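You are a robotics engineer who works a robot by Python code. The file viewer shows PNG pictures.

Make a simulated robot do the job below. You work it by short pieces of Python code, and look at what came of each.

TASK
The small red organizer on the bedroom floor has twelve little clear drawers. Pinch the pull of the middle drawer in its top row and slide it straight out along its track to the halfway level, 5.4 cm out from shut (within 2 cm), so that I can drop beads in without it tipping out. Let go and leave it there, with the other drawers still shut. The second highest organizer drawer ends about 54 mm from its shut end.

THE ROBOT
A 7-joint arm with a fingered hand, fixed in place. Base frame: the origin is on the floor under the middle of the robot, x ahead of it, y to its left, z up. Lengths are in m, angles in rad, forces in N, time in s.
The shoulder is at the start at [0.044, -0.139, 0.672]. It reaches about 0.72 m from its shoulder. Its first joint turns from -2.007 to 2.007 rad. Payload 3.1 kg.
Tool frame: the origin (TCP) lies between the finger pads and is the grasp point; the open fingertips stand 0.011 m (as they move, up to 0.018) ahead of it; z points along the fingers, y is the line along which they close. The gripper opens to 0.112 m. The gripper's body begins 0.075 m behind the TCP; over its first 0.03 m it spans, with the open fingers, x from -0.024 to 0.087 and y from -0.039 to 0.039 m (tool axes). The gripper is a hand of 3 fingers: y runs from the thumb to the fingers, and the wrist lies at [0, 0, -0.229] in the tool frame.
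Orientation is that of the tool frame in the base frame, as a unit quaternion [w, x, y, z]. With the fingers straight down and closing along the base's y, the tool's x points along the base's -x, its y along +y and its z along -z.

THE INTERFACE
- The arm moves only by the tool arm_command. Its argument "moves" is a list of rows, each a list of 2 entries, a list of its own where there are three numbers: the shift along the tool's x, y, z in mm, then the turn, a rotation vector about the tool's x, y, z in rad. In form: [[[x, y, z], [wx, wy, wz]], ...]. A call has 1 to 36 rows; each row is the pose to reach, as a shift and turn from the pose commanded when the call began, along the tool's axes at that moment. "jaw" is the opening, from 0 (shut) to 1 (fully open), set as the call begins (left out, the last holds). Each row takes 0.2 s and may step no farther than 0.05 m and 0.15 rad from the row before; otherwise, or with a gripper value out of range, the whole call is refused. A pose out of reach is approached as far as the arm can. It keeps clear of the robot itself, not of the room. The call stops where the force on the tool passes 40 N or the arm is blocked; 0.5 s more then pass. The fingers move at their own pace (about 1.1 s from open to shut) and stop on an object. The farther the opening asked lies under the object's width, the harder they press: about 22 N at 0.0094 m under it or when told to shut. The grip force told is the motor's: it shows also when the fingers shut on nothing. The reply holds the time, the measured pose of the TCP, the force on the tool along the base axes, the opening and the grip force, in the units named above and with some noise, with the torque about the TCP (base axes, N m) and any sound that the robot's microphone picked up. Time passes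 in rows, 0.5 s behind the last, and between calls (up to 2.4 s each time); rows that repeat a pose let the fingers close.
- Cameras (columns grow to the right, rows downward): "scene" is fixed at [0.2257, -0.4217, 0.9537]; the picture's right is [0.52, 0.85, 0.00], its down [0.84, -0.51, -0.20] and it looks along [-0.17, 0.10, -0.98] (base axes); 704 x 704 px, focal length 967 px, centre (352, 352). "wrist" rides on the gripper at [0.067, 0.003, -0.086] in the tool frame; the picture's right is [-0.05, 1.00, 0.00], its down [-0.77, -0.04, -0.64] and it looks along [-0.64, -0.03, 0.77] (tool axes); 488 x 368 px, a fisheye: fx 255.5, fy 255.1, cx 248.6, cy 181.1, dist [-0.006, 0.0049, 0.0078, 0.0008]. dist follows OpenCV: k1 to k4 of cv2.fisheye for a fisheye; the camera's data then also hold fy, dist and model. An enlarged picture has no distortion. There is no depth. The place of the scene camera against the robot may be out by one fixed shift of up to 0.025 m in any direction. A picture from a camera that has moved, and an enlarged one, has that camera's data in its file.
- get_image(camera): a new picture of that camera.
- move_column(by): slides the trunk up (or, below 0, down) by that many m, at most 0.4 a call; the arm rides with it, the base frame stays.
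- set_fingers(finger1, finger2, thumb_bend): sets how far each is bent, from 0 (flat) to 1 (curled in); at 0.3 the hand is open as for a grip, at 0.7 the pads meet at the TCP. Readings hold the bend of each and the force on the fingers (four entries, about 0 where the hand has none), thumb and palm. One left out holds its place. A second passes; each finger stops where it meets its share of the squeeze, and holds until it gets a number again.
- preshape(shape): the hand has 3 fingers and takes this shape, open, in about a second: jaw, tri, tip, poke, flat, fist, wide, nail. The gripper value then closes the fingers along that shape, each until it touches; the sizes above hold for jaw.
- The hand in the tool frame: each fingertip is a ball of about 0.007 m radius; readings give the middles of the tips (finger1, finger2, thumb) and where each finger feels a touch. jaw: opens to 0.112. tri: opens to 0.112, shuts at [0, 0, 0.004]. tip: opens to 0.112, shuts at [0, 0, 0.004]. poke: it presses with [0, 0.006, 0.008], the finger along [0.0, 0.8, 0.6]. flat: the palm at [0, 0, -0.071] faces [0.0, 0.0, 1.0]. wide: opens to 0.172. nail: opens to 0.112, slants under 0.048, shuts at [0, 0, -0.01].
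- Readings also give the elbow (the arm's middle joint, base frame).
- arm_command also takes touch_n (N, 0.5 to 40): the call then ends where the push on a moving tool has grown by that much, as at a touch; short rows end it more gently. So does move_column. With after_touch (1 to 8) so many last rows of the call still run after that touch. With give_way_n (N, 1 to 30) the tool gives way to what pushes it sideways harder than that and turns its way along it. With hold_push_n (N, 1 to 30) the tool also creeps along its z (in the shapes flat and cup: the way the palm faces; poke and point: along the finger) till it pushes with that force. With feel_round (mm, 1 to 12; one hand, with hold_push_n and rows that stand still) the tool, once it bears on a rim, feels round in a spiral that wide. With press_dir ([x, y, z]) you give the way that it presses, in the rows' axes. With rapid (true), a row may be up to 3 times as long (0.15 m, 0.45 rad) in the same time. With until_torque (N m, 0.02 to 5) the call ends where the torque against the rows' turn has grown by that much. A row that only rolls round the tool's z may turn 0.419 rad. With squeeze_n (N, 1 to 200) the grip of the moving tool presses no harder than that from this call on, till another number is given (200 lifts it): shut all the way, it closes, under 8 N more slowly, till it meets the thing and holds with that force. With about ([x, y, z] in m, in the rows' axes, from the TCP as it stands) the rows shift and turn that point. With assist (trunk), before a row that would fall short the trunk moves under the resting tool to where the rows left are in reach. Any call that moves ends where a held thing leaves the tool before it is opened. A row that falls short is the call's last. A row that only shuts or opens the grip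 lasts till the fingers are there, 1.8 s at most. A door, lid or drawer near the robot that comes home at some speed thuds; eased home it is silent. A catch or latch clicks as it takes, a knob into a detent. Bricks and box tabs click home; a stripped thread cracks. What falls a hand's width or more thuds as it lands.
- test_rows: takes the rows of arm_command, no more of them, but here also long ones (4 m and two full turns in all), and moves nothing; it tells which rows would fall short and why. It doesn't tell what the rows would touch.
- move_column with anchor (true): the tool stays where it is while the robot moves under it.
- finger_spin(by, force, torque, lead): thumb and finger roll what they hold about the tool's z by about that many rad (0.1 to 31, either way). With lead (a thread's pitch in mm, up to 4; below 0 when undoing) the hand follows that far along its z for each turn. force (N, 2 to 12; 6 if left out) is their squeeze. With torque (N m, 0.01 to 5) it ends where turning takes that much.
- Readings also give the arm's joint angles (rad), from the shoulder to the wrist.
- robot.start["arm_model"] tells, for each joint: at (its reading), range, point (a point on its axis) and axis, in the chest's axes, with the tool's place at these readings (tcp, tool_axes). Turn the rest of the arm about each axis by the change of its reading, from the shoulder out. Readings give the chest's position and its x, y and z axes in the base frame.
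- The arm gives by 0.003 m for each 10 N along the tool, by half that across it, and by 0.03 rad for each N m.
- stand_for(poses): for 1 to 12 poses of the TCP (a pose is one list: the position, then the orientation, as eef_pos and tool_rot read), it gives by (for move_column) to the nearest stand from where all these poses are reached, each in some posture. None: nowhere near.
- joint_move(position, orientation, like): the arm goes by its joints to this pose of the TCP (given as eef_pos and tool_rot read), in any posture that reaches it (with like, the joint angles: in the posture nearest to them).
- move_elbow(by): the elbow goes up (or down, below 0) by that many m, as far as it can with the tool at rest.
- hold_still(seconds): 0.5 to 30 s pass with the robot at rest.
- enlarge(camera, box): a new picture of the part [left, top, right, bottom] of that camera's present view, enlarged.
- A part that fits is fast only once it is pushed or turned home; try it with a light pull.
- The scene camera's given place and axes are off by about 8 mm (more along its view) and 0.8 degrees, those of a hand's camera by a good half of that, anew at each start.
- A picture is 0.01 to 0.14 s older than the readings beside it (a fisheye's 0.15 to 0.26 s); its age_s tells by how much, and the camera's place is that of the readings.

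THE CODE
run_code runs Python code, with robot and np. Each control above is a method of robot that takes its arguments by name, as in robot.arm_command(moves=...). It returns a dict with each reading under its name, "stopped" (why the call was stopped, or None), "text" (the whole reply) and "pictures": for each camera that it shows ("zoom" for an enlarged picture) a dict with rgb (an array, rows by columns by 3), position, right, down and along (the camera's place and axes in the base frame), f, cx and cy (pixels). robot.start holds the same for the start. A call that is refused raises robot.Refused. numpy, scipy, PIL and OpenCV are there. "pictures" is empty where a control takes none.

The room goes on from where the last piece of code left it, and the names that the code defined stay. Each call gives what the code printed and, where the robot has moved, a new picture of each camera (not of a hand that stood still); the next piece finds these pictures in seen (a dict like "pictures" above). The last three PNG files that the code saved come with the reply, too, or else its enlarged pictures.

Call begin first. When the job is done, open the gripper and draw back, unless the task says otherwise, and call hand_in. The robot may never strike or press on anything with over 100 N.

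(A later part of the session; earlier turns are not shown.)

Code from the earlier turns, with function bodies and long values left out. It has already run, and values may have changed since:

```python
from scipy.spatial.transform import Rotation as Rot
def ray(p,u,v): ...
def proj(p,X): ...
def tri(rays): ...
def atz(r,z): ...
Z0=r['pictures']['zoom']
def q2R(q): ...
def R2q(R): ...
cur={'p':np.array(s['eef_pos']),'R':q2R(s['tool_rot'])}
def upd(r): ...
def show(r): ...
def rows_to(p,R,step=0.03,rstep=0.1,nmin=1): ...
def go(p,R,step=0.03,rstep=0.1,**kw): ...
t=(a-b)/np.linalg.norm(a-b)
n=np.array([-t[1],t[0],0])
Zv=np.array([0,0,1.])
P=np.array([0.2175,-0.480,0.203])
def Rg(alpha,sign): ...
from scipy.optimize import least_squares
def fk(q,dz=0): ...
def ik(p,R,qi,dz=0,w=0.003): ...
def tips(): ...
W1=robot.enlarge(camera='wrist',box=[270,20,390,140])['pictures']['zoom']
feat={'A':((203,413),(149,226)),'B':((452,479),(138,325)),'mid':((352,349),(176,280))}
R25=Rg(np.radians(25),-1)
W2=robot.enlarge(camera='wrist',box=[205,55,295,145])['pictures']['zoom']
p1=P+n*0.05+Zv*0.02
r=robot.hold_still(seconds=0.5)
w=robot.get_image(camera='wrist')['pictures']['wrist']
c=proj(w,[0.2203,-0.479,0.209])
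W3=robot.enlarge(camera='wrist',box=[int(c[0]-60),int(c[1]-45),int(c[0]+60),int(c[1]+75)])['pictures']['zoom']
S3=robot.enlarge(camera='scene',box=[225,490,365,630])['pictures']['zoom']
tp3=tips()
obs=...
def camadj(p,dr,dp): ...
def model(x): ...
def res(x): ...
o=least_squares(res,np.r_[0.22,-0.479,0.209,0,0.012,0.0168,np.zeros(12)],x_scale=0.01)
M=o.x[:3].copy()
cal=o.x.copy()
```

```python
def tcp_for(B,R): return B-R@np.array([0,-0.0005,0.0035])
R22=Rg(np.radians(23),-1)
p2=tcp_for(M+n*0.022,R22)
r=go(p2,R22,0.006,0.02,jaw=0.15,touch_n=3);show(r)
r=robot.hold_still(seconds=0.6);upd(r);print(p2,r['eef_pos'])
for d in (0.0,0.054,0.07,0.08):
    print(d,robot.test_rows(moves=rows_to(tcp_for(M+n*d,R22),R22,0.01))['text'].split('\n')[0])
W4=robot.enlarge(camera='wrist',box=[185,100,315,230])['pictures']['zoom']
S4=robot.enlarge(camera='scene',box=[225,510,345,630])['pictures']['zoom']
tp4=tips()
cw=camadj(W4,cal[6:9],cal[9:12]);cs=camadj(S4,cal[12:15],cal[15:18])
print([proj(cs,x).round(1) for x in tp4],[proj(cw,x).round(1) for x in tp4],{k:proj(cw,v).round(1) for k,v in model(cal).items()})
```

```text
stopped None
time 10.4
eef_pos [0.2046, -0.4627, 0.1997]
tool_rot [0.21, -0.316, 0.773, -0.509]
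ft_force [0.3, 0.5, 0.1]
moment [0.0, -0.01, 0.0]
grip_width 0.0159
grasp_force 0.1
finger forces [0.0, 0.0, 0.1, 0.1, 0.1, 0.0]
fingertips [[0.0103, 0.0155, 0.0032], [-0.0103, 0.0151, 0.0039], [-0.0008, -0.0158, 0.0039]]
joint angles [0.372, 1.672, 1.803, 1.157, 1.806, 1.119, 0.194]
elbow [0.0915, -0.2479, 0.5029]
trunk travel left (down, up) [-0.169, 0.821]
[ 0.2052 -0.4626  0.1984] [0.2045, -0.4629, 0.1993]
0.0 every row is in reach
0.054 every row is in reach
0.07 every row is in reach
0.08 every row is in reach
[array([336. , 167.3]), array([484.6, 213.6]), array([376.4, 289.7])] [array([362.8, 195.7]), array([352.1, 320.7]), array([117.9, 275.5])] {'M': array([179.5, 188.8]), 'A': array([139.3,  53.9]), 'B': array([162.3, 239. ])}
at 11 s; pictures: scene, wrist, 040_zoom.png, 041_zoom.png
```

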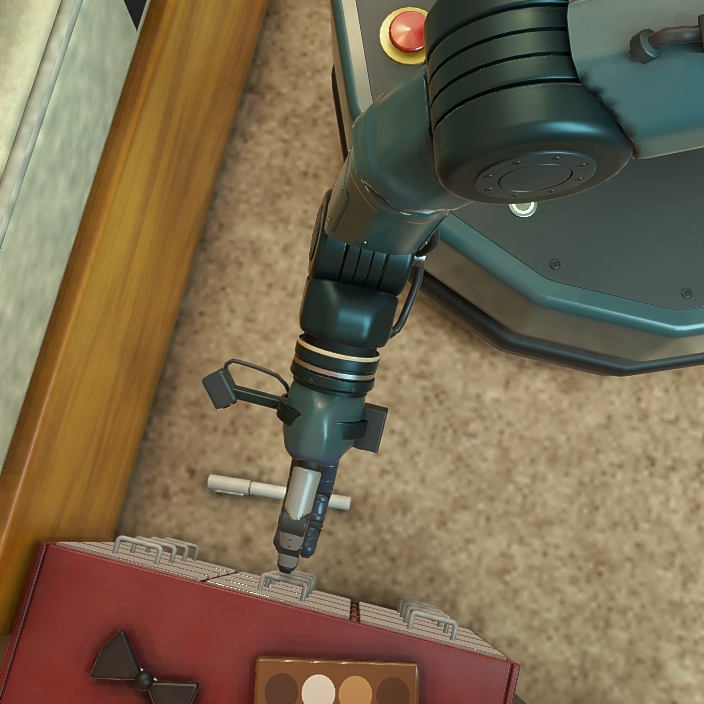

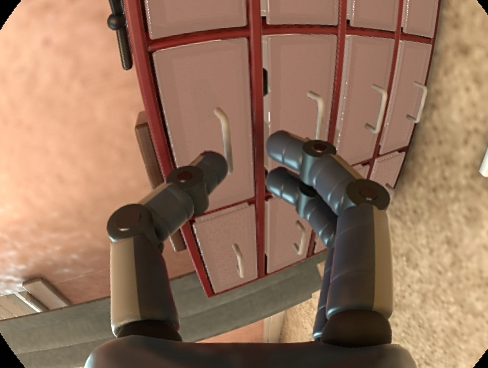

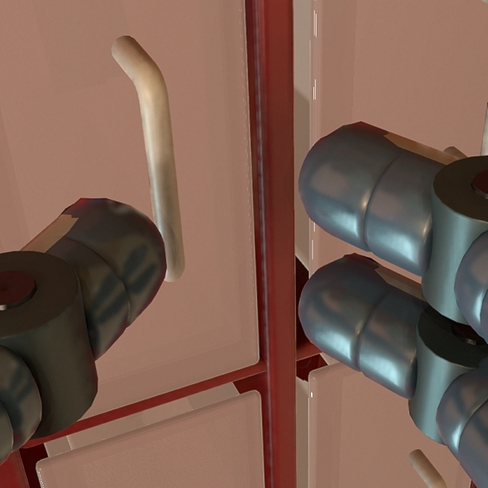

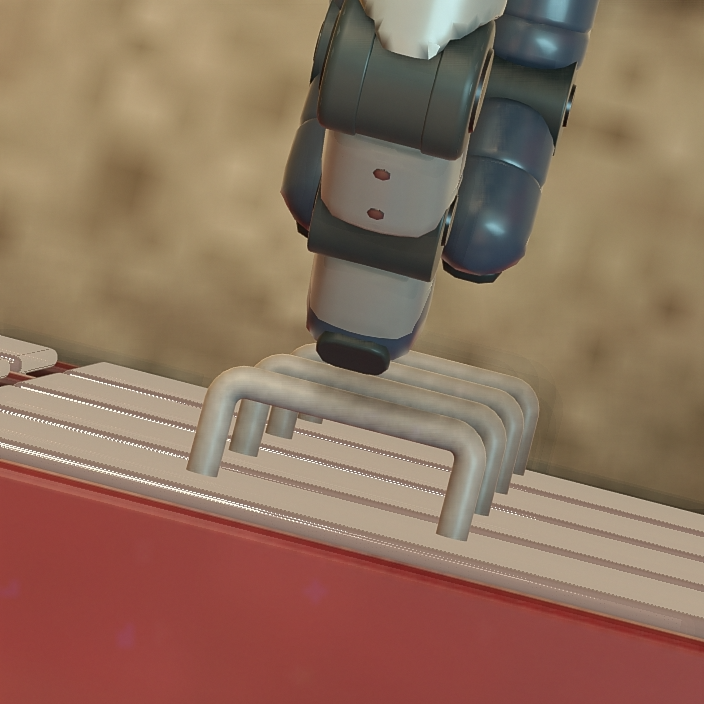

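```python
obs2=obs+[('w',W4,'A',(124,49)),('w',W4,'M',(164,186)),
 ('w',W4,tp4[0],(355,181)),('w',W4,tp4[1],(349,308)),('w',W4,tp4[2],(112,260)),
 ('s',S4,tp4[1],(485,226)),('s',S4,tp4[2],(364,306))]
obs_old=obs; 
for name,ob in (('all',obs2),('noW1',[x for x in obs2 if x[1] is not W1]),('close',[x for x in obs2 if x[1] is not W1 and x[1] is not W2])):
    obs=ob
    o=least_squares(res,cal,x_scale=0.01); Mx=o.x[:3]
    print(name,o.x[:6],'t,n,z',np.array([Mx@t,Mx@n,Mx[2]]),'rms',np.sqrt(np.mean(o.fun**2)).round(2),'in tool',cur['R'].T@(Mx-cur['p']))
    if name=='noW1': cal2=o.x.copy()
mid=(tp4[0]+tp4[1])/4+tp4[2]/2
print('pinch centre t,n,z',mid@t,mid@n,mid[2])
```

```text
all [ 0.2222 -0.4798  0.1987  0.0181  0.012   0.0163] t,n,z [-0.1802 -0.4971  0.1987] rms 1.07 in tool [-0.0007 -0.009   0.0227]
noW1 [ 0.2223 -0.4795  0.1995  0.0095  0.0118  0.0163] t,n,z [-0.1799 -0.497   0.1995] rms 0.91 in tool [-0.001  -0.0097  0.0223]
close [ 0.2219 -0.4795  0.2002  0.0089  0.0118  0.0163] t,n,z [-0.1802 -0.4967  0.2002] rms 0.81 in tool [-0.0007 -0.0102  0.0218]
pinch centre t,n,z -0.1804458994057144 -0.47617291363129804 0.1980719981200752
at 11 s; pictures: none, as the robot has not moved
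```

```python
def shift(v,nrows=4,hold=0,**kw):
    d=cur['R'].T@np.array(v)*1000
    rows=[[(d*i/nrows).tolist(),[0,0,0]] for i in range(1,nrows+1)]
    rows+= [rows[-1]]*hold
    r=robot.arm_command(moves=rows,**kw);upd(r);return r
def look():
    w=robot.enlarge(camera='wrist',box=[185,100,315,230])['pictures']['zoom']
    s_=robot.enlarge(camera='scene',box=[225,510,345,630])['pictures']['zoom']
    tp=tips();mid=(tp[0]+tp[1])/4+tp[2]/2
    print('pinch centre t,n,z',np.array([mid@t,mid@n,mid[2]]))
    return w,s_
r=shift(Zv*0.002-n*0.003,2,touch_n=2.5)
r=shift(-n*0.013,8,hold=2,touch_n=2.5);show(r)
W5,S5=look()
```

```text
stopped None
time 13.9
eef_pos [0.2153, -0.4724, 0.2001]
tool_rot [0.211, -0.317, 0.772, -0.509]
ft_force [0.1, -0.3, -0.4]
moment [0.01, -0.01, -0.01]
grip_width 0.0159
grasp_force 0.0
finger forces [0.0, 0.1, 0.0, 0.0, 0.0, 0.0]
fingertips [[0.0103, 0.0155, 0.0032], [-0.0103, 0.0151, 0.0039], [-0.0008, -0.0158, 0.0039]]
joint angles [0.367, 1.627, 1.806, 1.129, 1.847, 1.105, 0.215]
elbow [0.0984, -0.2495, 0.5076]
trunk travel left (down, up) [-0.169, 0.821]
pinch centre t,n,z [-0.1795 -0.4905  0.1989]
at 14 s; pictures: scene, wrist, 045_zoom.png, 046_zoom.png
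```

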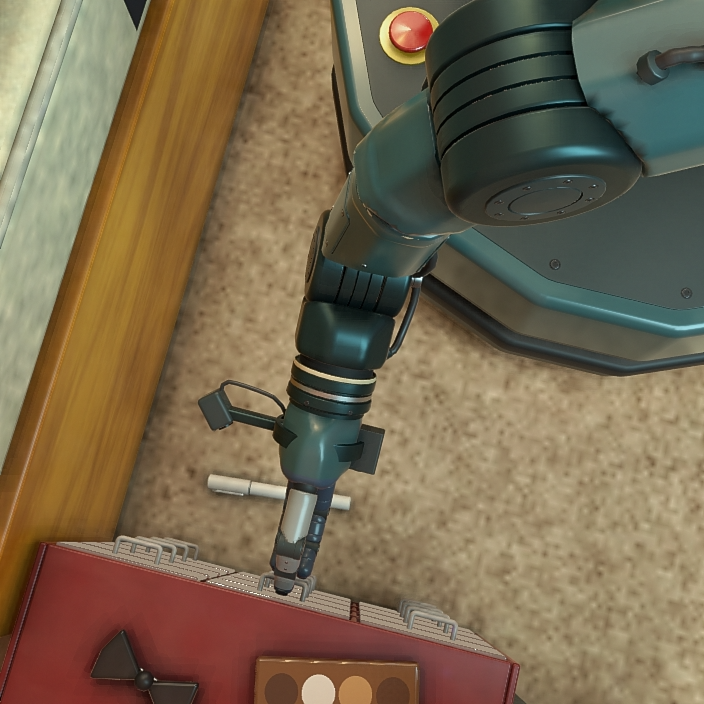

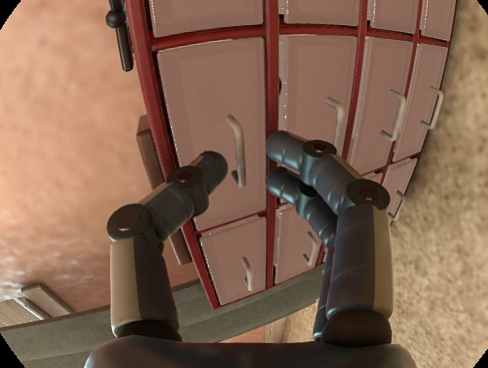

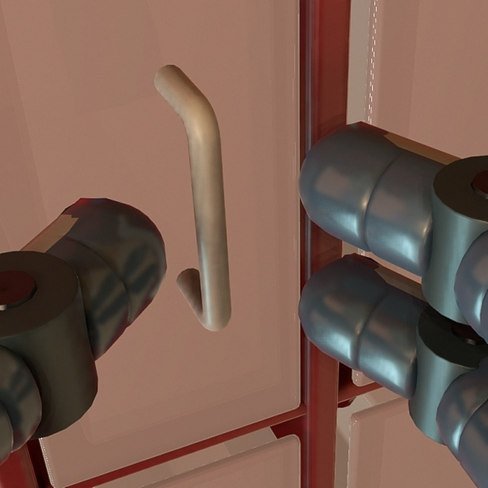

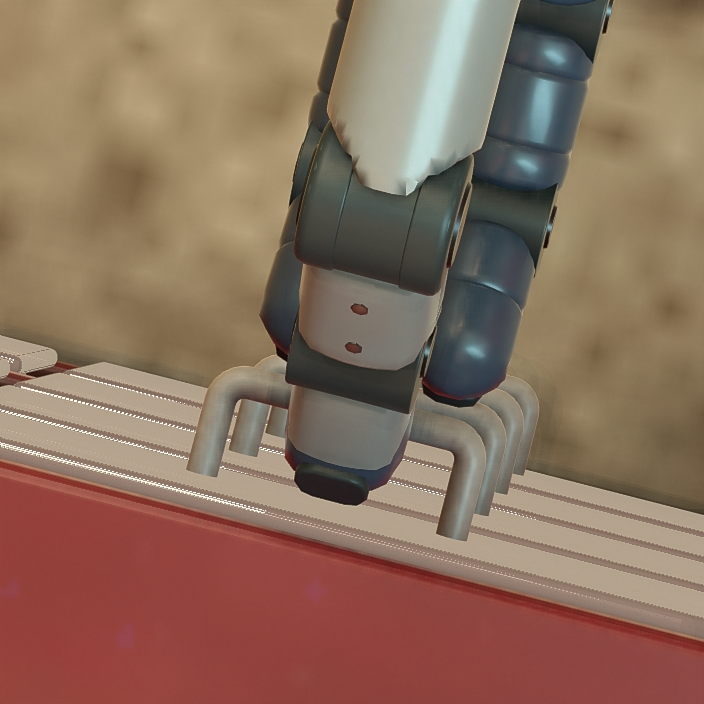

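```python
r=shift(Zv*0.001-t*0.001,2,hold=2,jaw=0.085,squeeze_n=8);show(r)
r=shift(-n*0.002,4,hold=2,touch_n=1.5);show(r)
W6,S6=look()
```

```text
stopped None
time 15.4
eef_pos [0.2148, -0.4733, 0.2005]
tool_rot [0.21, -0.316, 0.772, -0.51]
ft_force [0.1, -0.4, -0.5]
moment [0.05, 0.01, -0.02]
grip_width 0.0103
grasp_force 0.0
finger forces [0.0, 0.1, 0.0, 0.0, 0.0, 0.0]
fingertips [[0.0102, 0.0102, 0.0038], [-0.0104, 0.0107, 0.0047], [-0.0004, -0.0113, 0.0031]]
joint angles [0.37, 1.628, 1.803, 1.131, 1.843, 1.105, 0.218]
elbow [0.1037, -0.2495, 0.5071]
trunk travel left (down, up) [-0.169, 0.821]
stopped None
time 16.9
eef_pos [0.2144, -0.476, 0.2008]
tool_rot [0.21, -0.316, 0.773, -0.509]
ft_force [-0.3, 0.8, -0.4]
moment [-0.01, 0.02, -0.02]
grip_width 0.0103
grasp_force 0.1
finger forces [0.1, 0.0, 0.1, 0.1, 0.0, 0.0]
fingertips [[0.0097, 0.0104, 0.0032], [-0.0102, 0.0106, 0.0035], [-0.0002, -0.0118, 0.0026]]
joint angles [0.37, 1.62, 1.801, 1.127, 1.847, 1.101, 0.223]
elbow [0.1019, -0.2527, 0.5074]
trunk travel left (down, up) [-0.169, 0.821]
pinch centre t,n,z [-0.1828 -0.4919  0.2002]
at 17 s; pictures: scene, wrist, 050_zoom.png, 051_zoom.png
```

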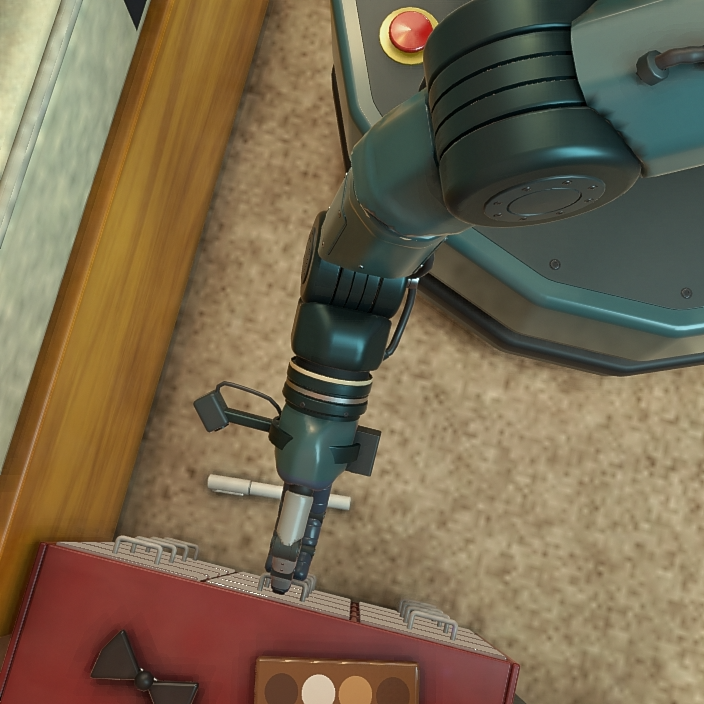

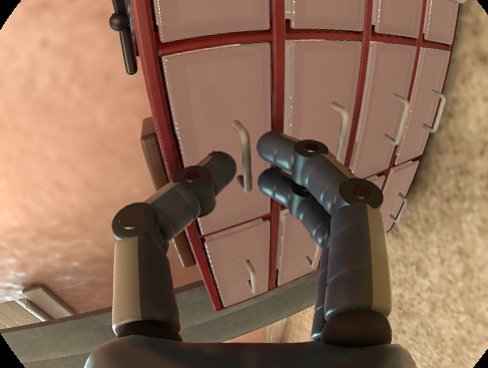

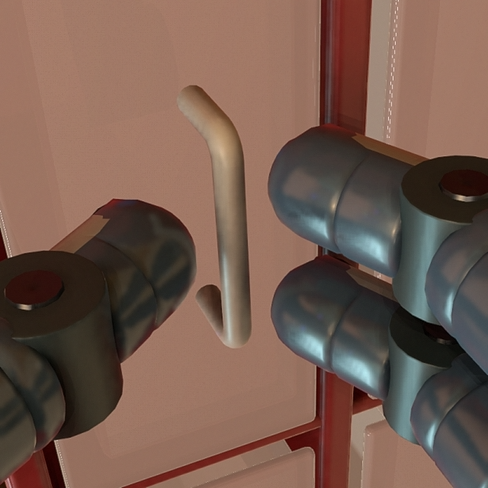

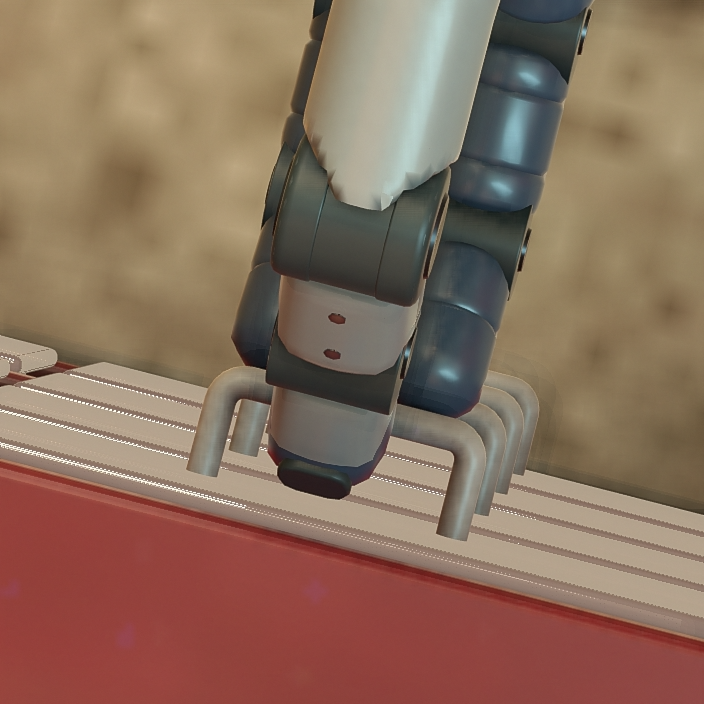

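```python
r=shift(-n*0.0015+t*0.0006,3,hold=6,jaw=0.0,squeeze_n=10);show(r)
r=robot.hold_still(seconds=0.8);upd(r);show(r);print(r['text'])
W7,S7=look()
```

```text
stopped None
time 19.1
eef_pos [0.2146, -0.4762, 0.201]
tool_rot [0.21, -0.316, 0.773, -0.509]
ft_force [-3.1, 1.9, -0.3]
moment [0.01, 0.03, 0.03]
grip_width 0.0
grasp_force 4.9
finger forces [2.1, 2.9, 0.0, 0.0, 4.0, 0.1]
fingertips [[0.01, 0.0045, 0.0046], [-0.0106, 0.0058, 0.0039], [-0.0003, -0.0063, 0.0019]]
joint angles [0.368, 1.62, 1.799, 1.127, 1.848, 1.1, 0.225]
elbow [0.1019, -0.2546, 0.5062]
trunk travel left (down, up) [-0.169, 0.821]
stopped None
time 19.9
eef_pos [0.2146, -0.4762, 0.201]
tool_rot [0.21, -0.316, 0.773, -0.509]
ft_force [-2.8, 3.1, 0.1]
moment [-0.01, 0.02, 0.04]
grip_width 0.0
grasp_force 4.9
finger forces [2.1, 2.9, 0.0, 0.0, 4.0, 0.0]
fingertips [[0.01, 0.0045, 0.0046], [-0.0106, 0.0058, 0.0039], [-0.0003, -0.0063, 0.0019]]
joint angles [0.368, 1.62, 1.799, 1.127, 1.848, 1.1, 0.225]
elbow [0.1019, -0.2546, 0.5062]
trunk travel left (down, up) [-0.169, 0.821]
time: 19.9
eef_pos: [0.2146, -0.4762, 0.201]
tool_rot: [0.21, -0.316, 0.773, -0.509]
ft_force: [-2.8, 3.1, 0.1]
mean force: [-2.44, 2.58, 0.07]
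moment: [-0.01, 0.02, 0.04]
grip_width: 0.0
grasp_force: 4.9
shape: jaw
bend: [0.71, 0.7, 0.71]
finger forces: [2.1, 2.9, 0.0, 0.0, 4.0, 0.0]
fingertips: [[0.01, 0.0045, 0.0046], [-0.0106, 0.0058, 0.0039], [-0.0003, -0.0063, 0.0019]]
touch: [[0.0094, 0.0006, 0.0072], [-0.0097, 0.0015, 0.0056], [-0.0005, -0.0017, 0.007]]
joint angles: [0.368, 1.62, 1.799, 1.127, 1.848, 1.1, 0.225]
elbow: [0.1019, -0.2546, 0.5062]
trunk travel left (down, up): [-0.169, 0.821]
chest position: [0.0003, 0.0014, 0.5925]
chest axes: [[1.0, 0.0, 0.0001], [0.0, 1.0, 0.0008], [-0.0001, -0.0008, 1.0]]
pinch centre t,n,z [-0.1827 -0.4923  0.2003]
at 20 s; pictures: scene, wrist, 055_zoom.png, 056_zoom.png
```

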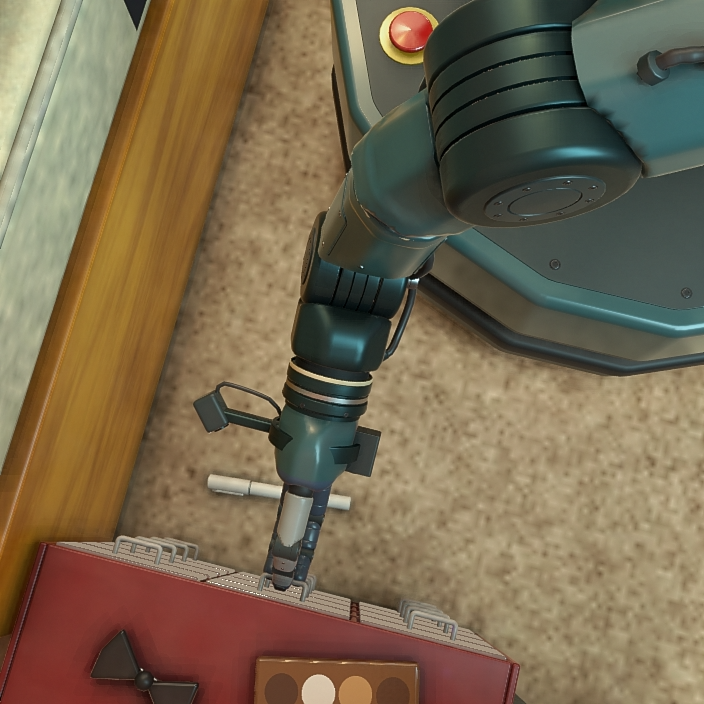

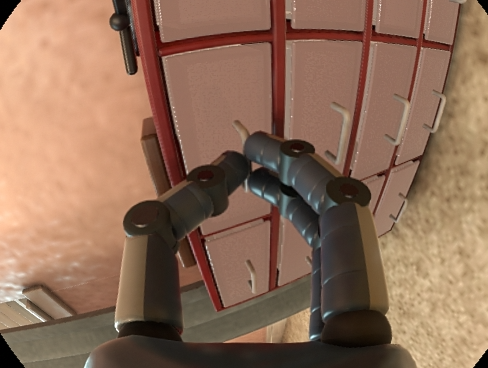

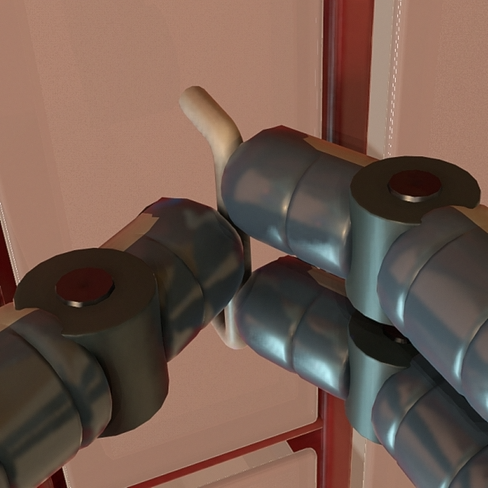

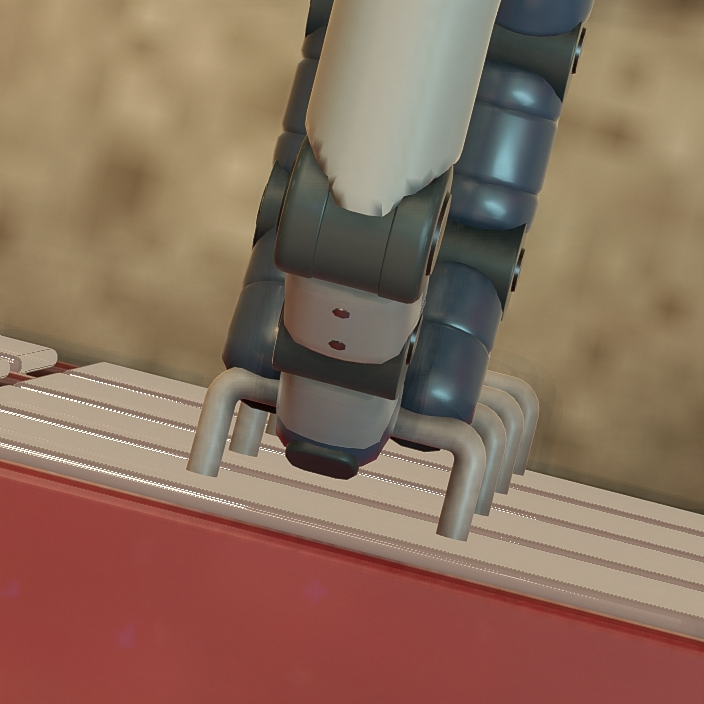

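```python
r=shift(np.zeros(3),1,hold=3,jaw=0.065);show(r)
r=shift(-n*0.003,8,hold=2,touch_n=1.5);show(r)
r=robot.hold_still(seconds=0.6);upd(r);print(r['mean force'],r.get('touch'))
W8,S8=look()
```

```text
stopped None
time 21.4
eef_pos [0.2178, -0.4778, 0.2018]
tool_rot [0.21, -0.316, 0.773, -0.509]
ft_force [0.0, 0.5, -0.1]
moment [-0.01, 0.01, 0.01]
grip_width 0.0059
grasp_force 0.0
finger forces [0.0, 0.0, 0.0, 0.0, 0.0, 0.1]
fingertips [[0.0102, 0.009, 0.0052], [-0.0099, 0.0102, 0.005], [0.0005, -0.0107, 0.0025]]
joint angles [0.37, 1.616, 1.801, 1.126, 1.85, 1.1, 0.225]
elbow [0.1005, -0.2546, 0.5039]
trunk travel left (down, up) [-0.169, 0.821]
stopped stopped in row 7: the force on the tool changed by as much as was asked; the commanded pose now lies on the row's line, as far along as the tool got
time 23.4
eef_pos [0.2176, -0.4785, 0.1997]
tool_rot [0.21, -0.316, 0.773, -0.509]
ft_force [-1.3, 0.9, -0.3]
moment [0.03, 0.01, 0.0]
grip_width 0.0058
grasp_force 0.0
finger forces [0.1, 0.1, 0.0, 0.0, 1.0, 0.0]
fingertips [[0.0102, 0.009, 0.0052], [-0.0099, 0.0102, 0.005], [0.0005, -0.0107, 0.0025]]
joint angles [0.374, 1.607, 1.81, 1.117, 1.855, 1.098, 0.227]
elbow [0.1011, -0.2531, 0.5038]
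trunk travel left (down, up) [-0.17, 0.82]
[-0.76, 0.69, -0.05] [None, None, [-0.0025, -0.0116, 0.0119]]
pinch centre t,n,z [-0.1829 -0.4966  0.1991]
at 24 s; pictures: scene, wrist, 061_zoom.png, 062_zoom.png
```

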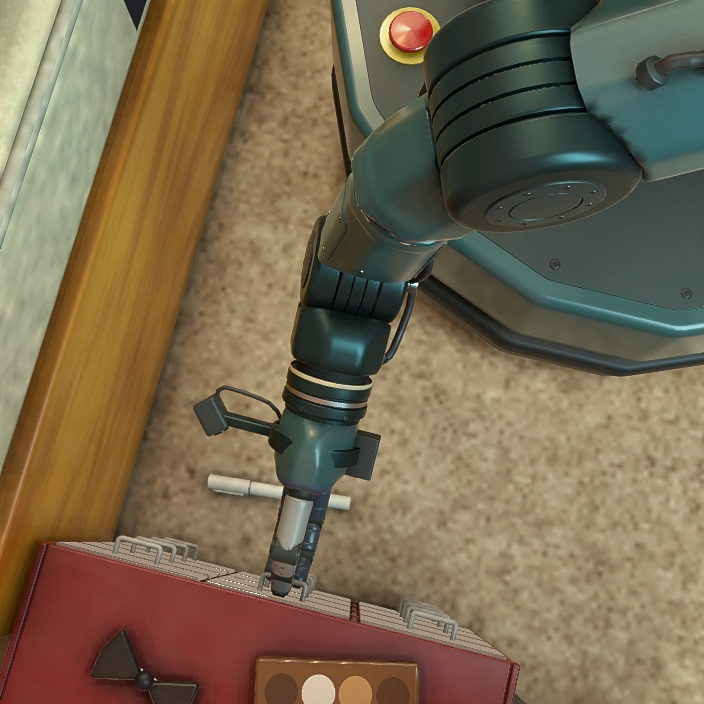

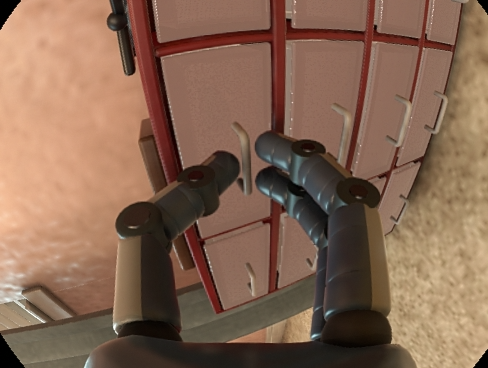

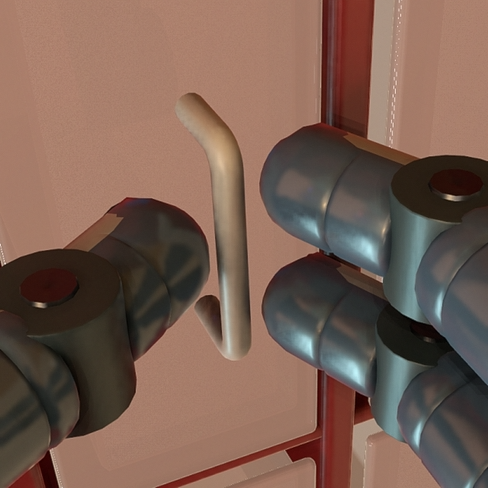

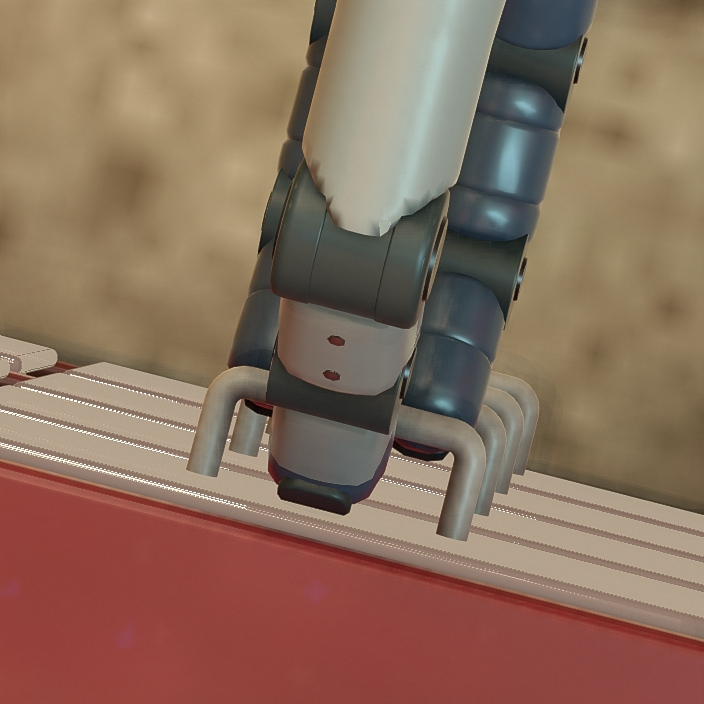

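```python
r=shift(-n*0.0005+Zv*0.0004,3,hold=6,jaw=0.0,squeeze_n=10)
r=robot.hold_still(seconds=0.8);upd(r);show(r);print(r['mean force'],r.get('touch'))
W9,S9=look()
```

```text
stopped None
time 27.1
eef_pos [0.2192, -0.4759, 0.2005]
tool_rot [0.21, -0.316, 0.773, -0.509]
ft_force [-1.0, -1.8, -1.1]
moment [-0.01, 0.01, -0.03]
grip_width 0.0001
grasp_force 10.4
finger forces [4.2, 5.4, 0.1, 0.0, 8.5, 0.0]
fingertips [[0.0101, 0.007, 0.0045], [-0.0098, 0.006, 0.0041], [-0.0002, -0.0067, 0.0029]]
joint angles [0.368, 1.611, 1.805, 1.122, 1.857, 1.098, 0.225]
elbow [0.1017, -0.2533, 0.5082]
trunk travel left (down, up) [-0.17, 0.82]
[-1.74, -1.41, -0.15] [[0.01, 0.0017, 0.0045], [-0.0098, 0.0021, 0.0048], [0.0002, -0.0019, 0.0039]]
pinch centre t,n,z [-0.1795 -0.4956  0.1992]
at 27 s; pictures: scene, wrist, 066_zoom.png, 067_zoom.png
```

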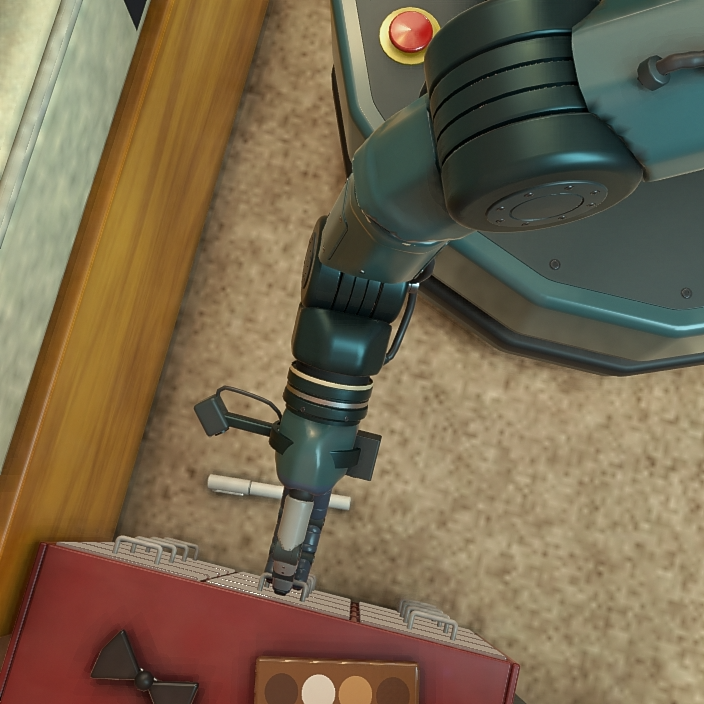

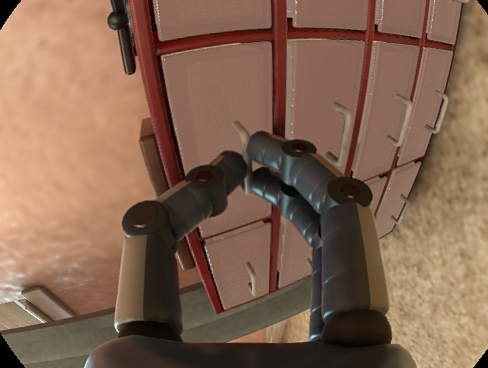

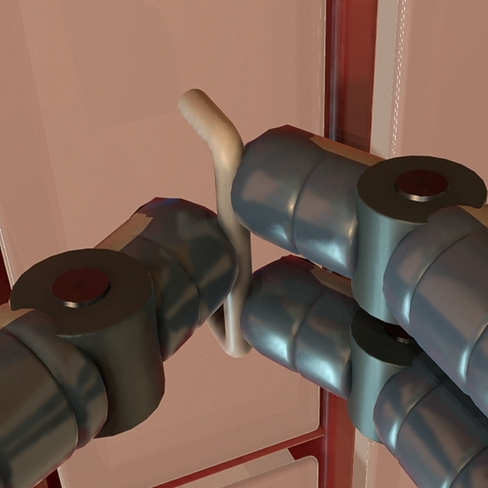

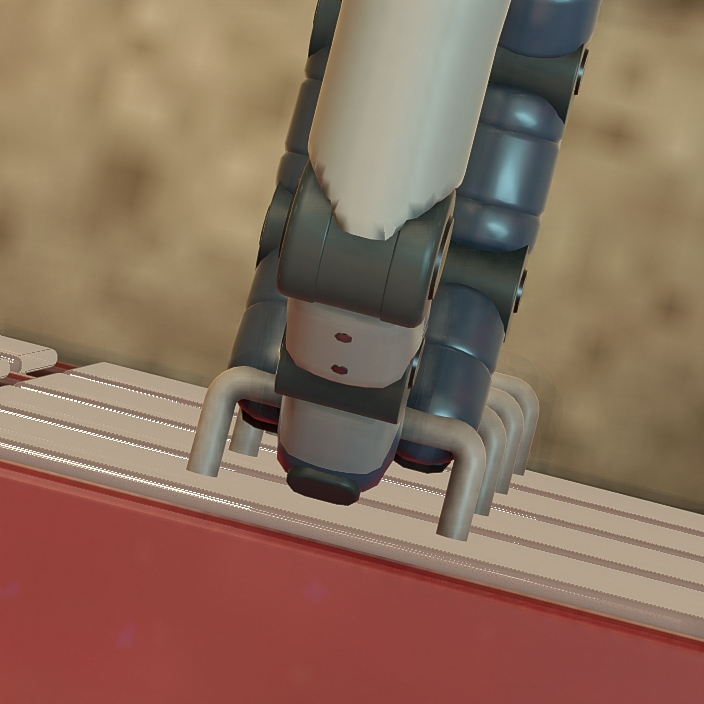

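```python
p_grip=cur['p'].copy()
n2=Rot.from_rotvec([0,0,0.008]).apply(n)
r=shift(n2*0.015,10,hold=3,touch_n=7);show(r);print(r.get('mean force'),r.get('touch'))
print('moved',(cur['p']-p_grip)@n,(cur['p']-p_grip)@t,(cur['p']-p_grip)[2])
S10=robot.enlarge(camera='scene',box=[170,480,390,700])['pictures']['zoom']
```

```text
stopped None
time 30.5
eef_pos [0.2078, -0.4693, 0.2009]
tool_rot [0.21, -0.316, 0.773, -0.509]
ft_force [-0.3, 0.3, -2.6]
moment [0.0, 0.01, -0.01]
grip_width 0.0
grasp_force 10.1
finger forces [4.3, 6.0, 0.0, 0.0, 6.3, 0.1]
fingertips [[0.0101, 0.007, 0.0045], [-0.0102, 0.0062, 0.0047], [-0.0002, -0.0067, 0.0029]]
joint angles [0.367, 1.656, 1.792, 1.157, 1.824, 1.112, 0.202]
elbow [0.0952, -0.2472, 0.5084]
trunk travel left (down, up) [-0.17, 0.82]
[-0.39, -0.57, -1.34] [[0.0104, 0.0018, 0.0063], [-0.0103, 0.0025, 0.0053], [0.0, -0.0016, 0.0053]]
moved 0.012714317086482714 -0.0034447265529172996 0.0003999999999999837
at 30 s; pictures: scene, wrist, 070_zoom.png
```

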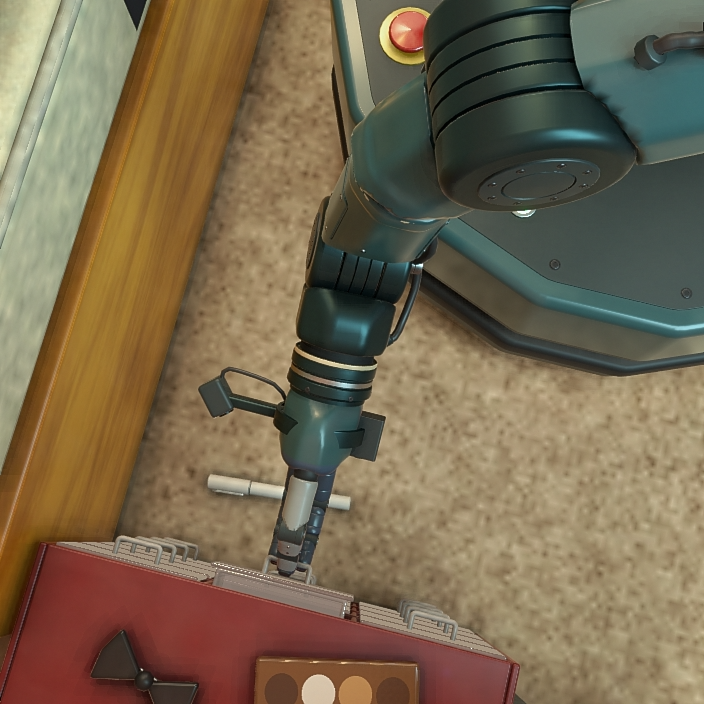

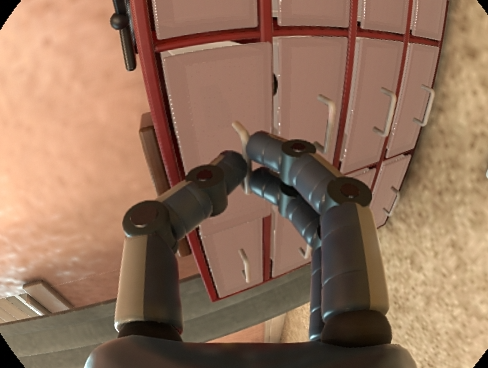

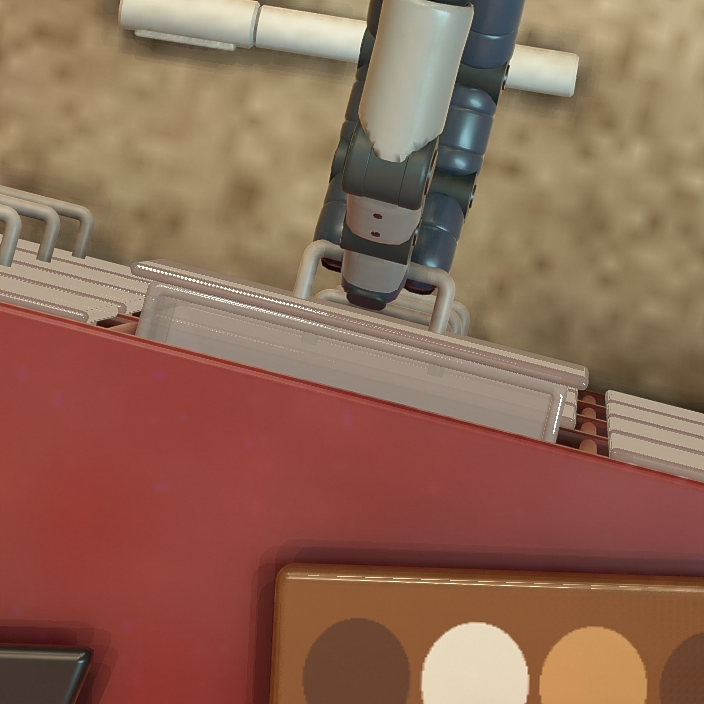

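```python
r=shift(n2*0.040-Zv*0.0005,20,hold=3,touch_n=7);show(r);print(r.get('mean force'),r.get('touch'))
print('moved',(cur['p']-p_grip)@n,(cur['p']-p_grip)@t,(cur['p']-p_grip)[2])
S11=robot.enlarge(camera='scene',box=[170,480,390,700])['pictures']['zoom']
```

```text
stopped None
time 35.2
eef_pos [0.1797, -0.4397, 0.2028]
tool_rot [0.21, -0.316, 0.772, -0.51]
ft_force [-0.1, -0.1, -0.8]
moment [0.03, 0.0, 0.03]
grip_width 0.0
grasp_force 10.7
finger forces [0.0, 0.1, 0.0, 0.0, 0.1, 0.1]
fingertips [[0.0092, 0.0029, 0.0029], [-0.0098, 0.0013, 0.0025], [-0.0007, -0.0024, 0.0017]]
joint angles [0.379, 1.78, 1.772, 1.243, 1.717, 1.147, 0.136]
elbow [0.0664, -0.237, 0.5154]
trunk travel left (down, up) [-0.17, 0.82]
[0.04, 0.17, -0.25] None
moved 0.053518275494801724 -0.002546406892565794 0.0022999999999999965
at 35 s; pictures: scene, wrist, 073_zoom.png
```

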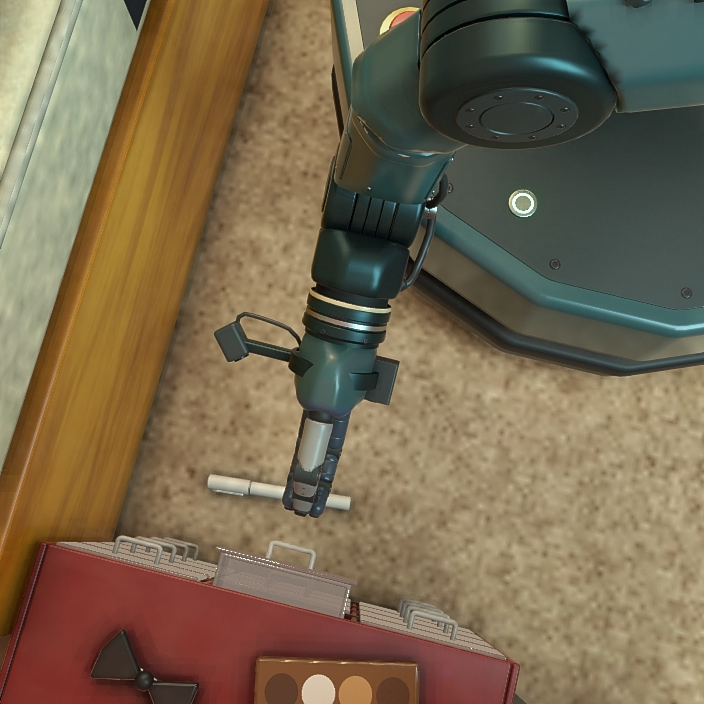

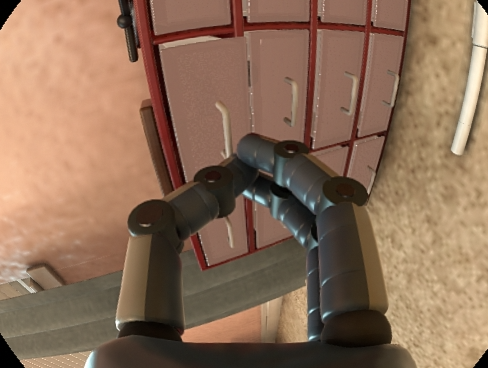

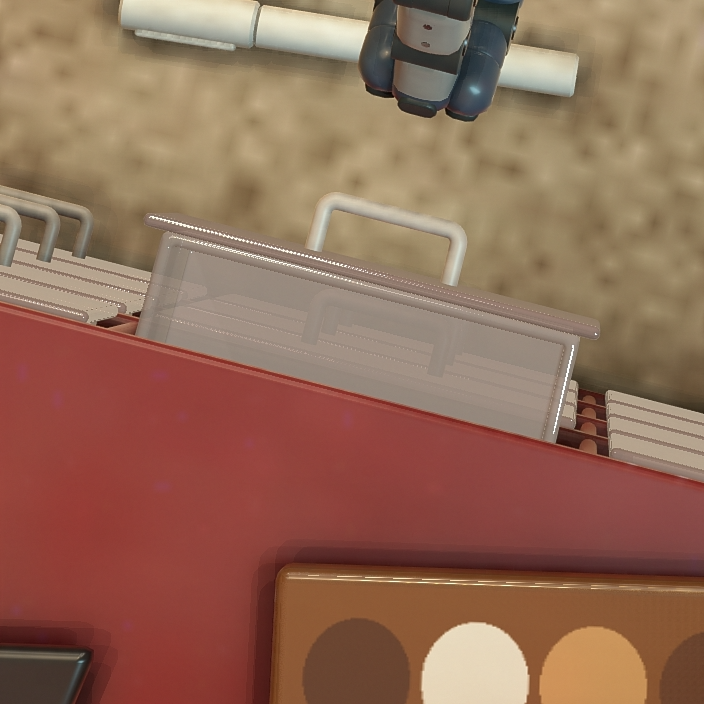

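```python
print(r['text'])
def sc(p,u,v,z=0.2): return atz(ray(camadj(p,cal2[12:15],cal2[15:18]),u,v),z)
M0=sc(Z0,352,349); M1=sc(S11,393,217)
print(M0,M1,'out',(M1-M0)@n,'side',(M1-M0)@t)
r=shift(np.zeros(3),1,hold=4,jaw=0.13);show(r)
W12=robot.enlarge(camera='wrist',box=[165,80,295,210])['pictures']['zoom']
Sx=robot.enlarge(camera='scene',box=[205,500,365,660])['pictures']['zoom']
print(proj(camadj(W12,cal2[6:9],cal2[9:12]),M1))
```

```text
time: 35.2
eef_pos: [0.1797, -0.4397, 0.2028]
tool_rot: [0.21, -0.316, 0.772, -0.51]
ft_force: [-0.1, -0.1, -0.8]
mean force: [0.04, 0.17, -0.25]
moment: [0.03, 0.0, 0.03]
grip_width: 0.0
grasp_force: 10.7
shape: jaw
bend: [0.72, 0.73, 0.72]
finger forces: [0.0, 0.1, 0.0, 0.0, 0.1, 0.1]
fingertips: [[0.0092, 0.0029, 0.0029], [-0.0098, 0.0013, 0.0025], [-0.0007, -0.0024, 0.0017]]
joint angles: [0.379, 1.78, 1.772, 1.243, 1.717, 1.147, 0.136]
elbow: [0.0664, -0.237, 0.5154]
joints allow a turn about the tool's z of: [3.316, -2.269]
trunk travel left (down, up): [-0.17, 0.82]
chest position: [0.0003, 0.0014, 0.5925]
chest axes: [[1.0, 0.0, 0.0002], [0.0, 1.0, 0.0007], [-0.0002, -0.0007, 1.0]]
[ 0.222  -0.4793  0.2   ] [ 0.205  -0.4627  0.2   ] out 0.023749900465781692 side -0.0003943950717220863
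stopped None
time 37.0
eef_pos [0.1798, -0.4397, 0.2028]
tool_rot [0.21, -0.316, 0.772, -0.51]
ft_force [0.0, 0.4, 0.2]
moment [0.01, 0.02, -0.02]
grip_width 0.0144
grasp_force 0.0
finger forces [0.0, 0.0, 0.0, 0.1, 0.0, 0.0]
fingertips [[0.0101, 0.0143, 0.0052], [-0.0102, 0.0136, 0.0038], [-0.0001, -0.0151, 0.0036]]
joint angles [0.379, 1.78, 1.772, 1.243, 1.717, 1.147, 0.136]
elbow [0.0664, -0.237, 0.5154]
trunk travel left (down, up) [-0.17, 0.82]
[241.8333 236.1156]
at 37 s; pictures: scene, wrist, 076_zoom.png, 077_zoom.png
```

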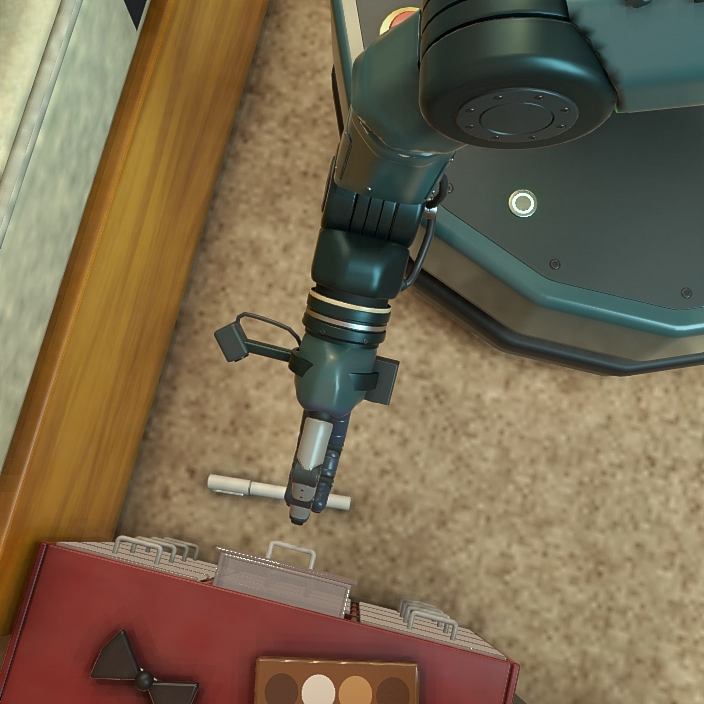

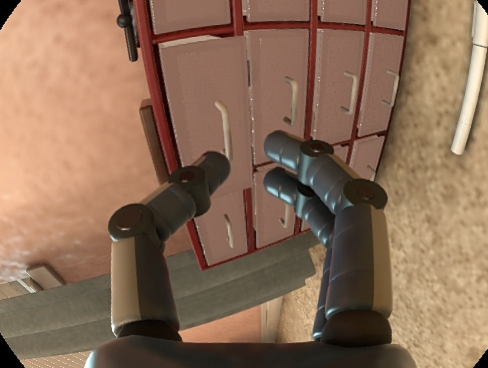

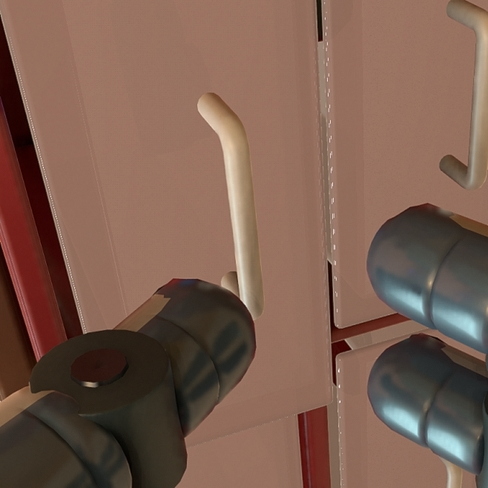

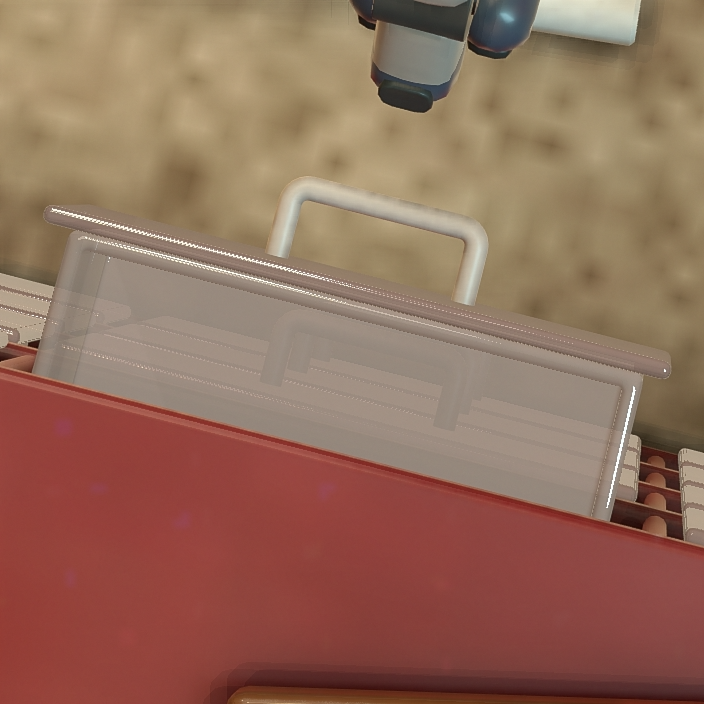

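```python
def look2(box=[235,480,355,600]):
    w=robot.enlarge(camera='wrist',box=[185,100,315,230])['pictures']['zoom']
    s_=robot.enlarge(camera='scene',box=box)['pictures']['zoom']
    tp=tips();mid=(tp[0]+tp[1])/4+tp[2]/2
    print('pinch centre t,n,z',np.array([mid@t,mid@n,mid[2]]))
    return w,s_
r=shift(-n2*0.025-Zv*0.0005,12,hold=2,jaw=0.10,touch_n=1.5);show(r)
if not r['stopped']:
    r=shift(np.zeros(3),1,hold=2,jaw=0.06)
    r=shift(-n2*0.004,6,hold=3,touch_n=1.2);show(r);print(r.get('touch'))
print('bar',M1@t,M1@n)
W13,S13=look2()
```

```text
stopped None
time 40.1
eef_pos [0.1978, -0.4568, 0.2005]
tool_rot [0.21, -0.316, 0.773, -0.509]
ft_force [0.1, -0.6, 0.5]
moment [-0.03, -0.02, 0.03]
grip_width 0.0109
grasp_force 0.0
finger forces [0.0, 0.1, 0.1, 0.0, 0.0, 0.0]
fingertips [[0.0098, 0.0109, 0.0048], [-0.0101, 0.012, 0.0037], [0.0, -0.0127, 0.003]]
joint angles [0.374, 1.702, 1.784, 1.196, 1.784, 1.129, 0.175]
elbow [0.0828, -0.2475, 0.5093]
trunk travel left (down, up) [-0.17, 0.82]
stopped None
time 43.0
eef_pos [0.1994, -0.4595, 0.2006]
tool_rot [0.21, -0.316, 0.772, -0.51]
ft_force [-0.7, 0.1, -0.4]
moment [0.0, -0.02, -0.01]
grip_width 0.0079
grasp_force 0.0
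finger forces [0.0, 0.0, 0.1, 0.0, 0.1, 0.1]
fingertips [[0.0102, 0.0092, 0.004], [-0.0094, 0.0101, 0.0037], [0.0, -0.011, 0.0024]]
joint angles [0.372, 1.691, 1.785, 1.19, 1.794, 1.126, 0.178]
elbow [0.0821, -0.2487, 0.5115]
trunk travel left (down, up) [-0.17, 0.82]
None
bar -0.18030705444431938 -0.47284986880597435
pinch centre t,n,z [-0.1823 -0.4698  0.2   ]
at 43 s; pictures: scene, wrist, 082_zoom.png, 083_zoom.png
```

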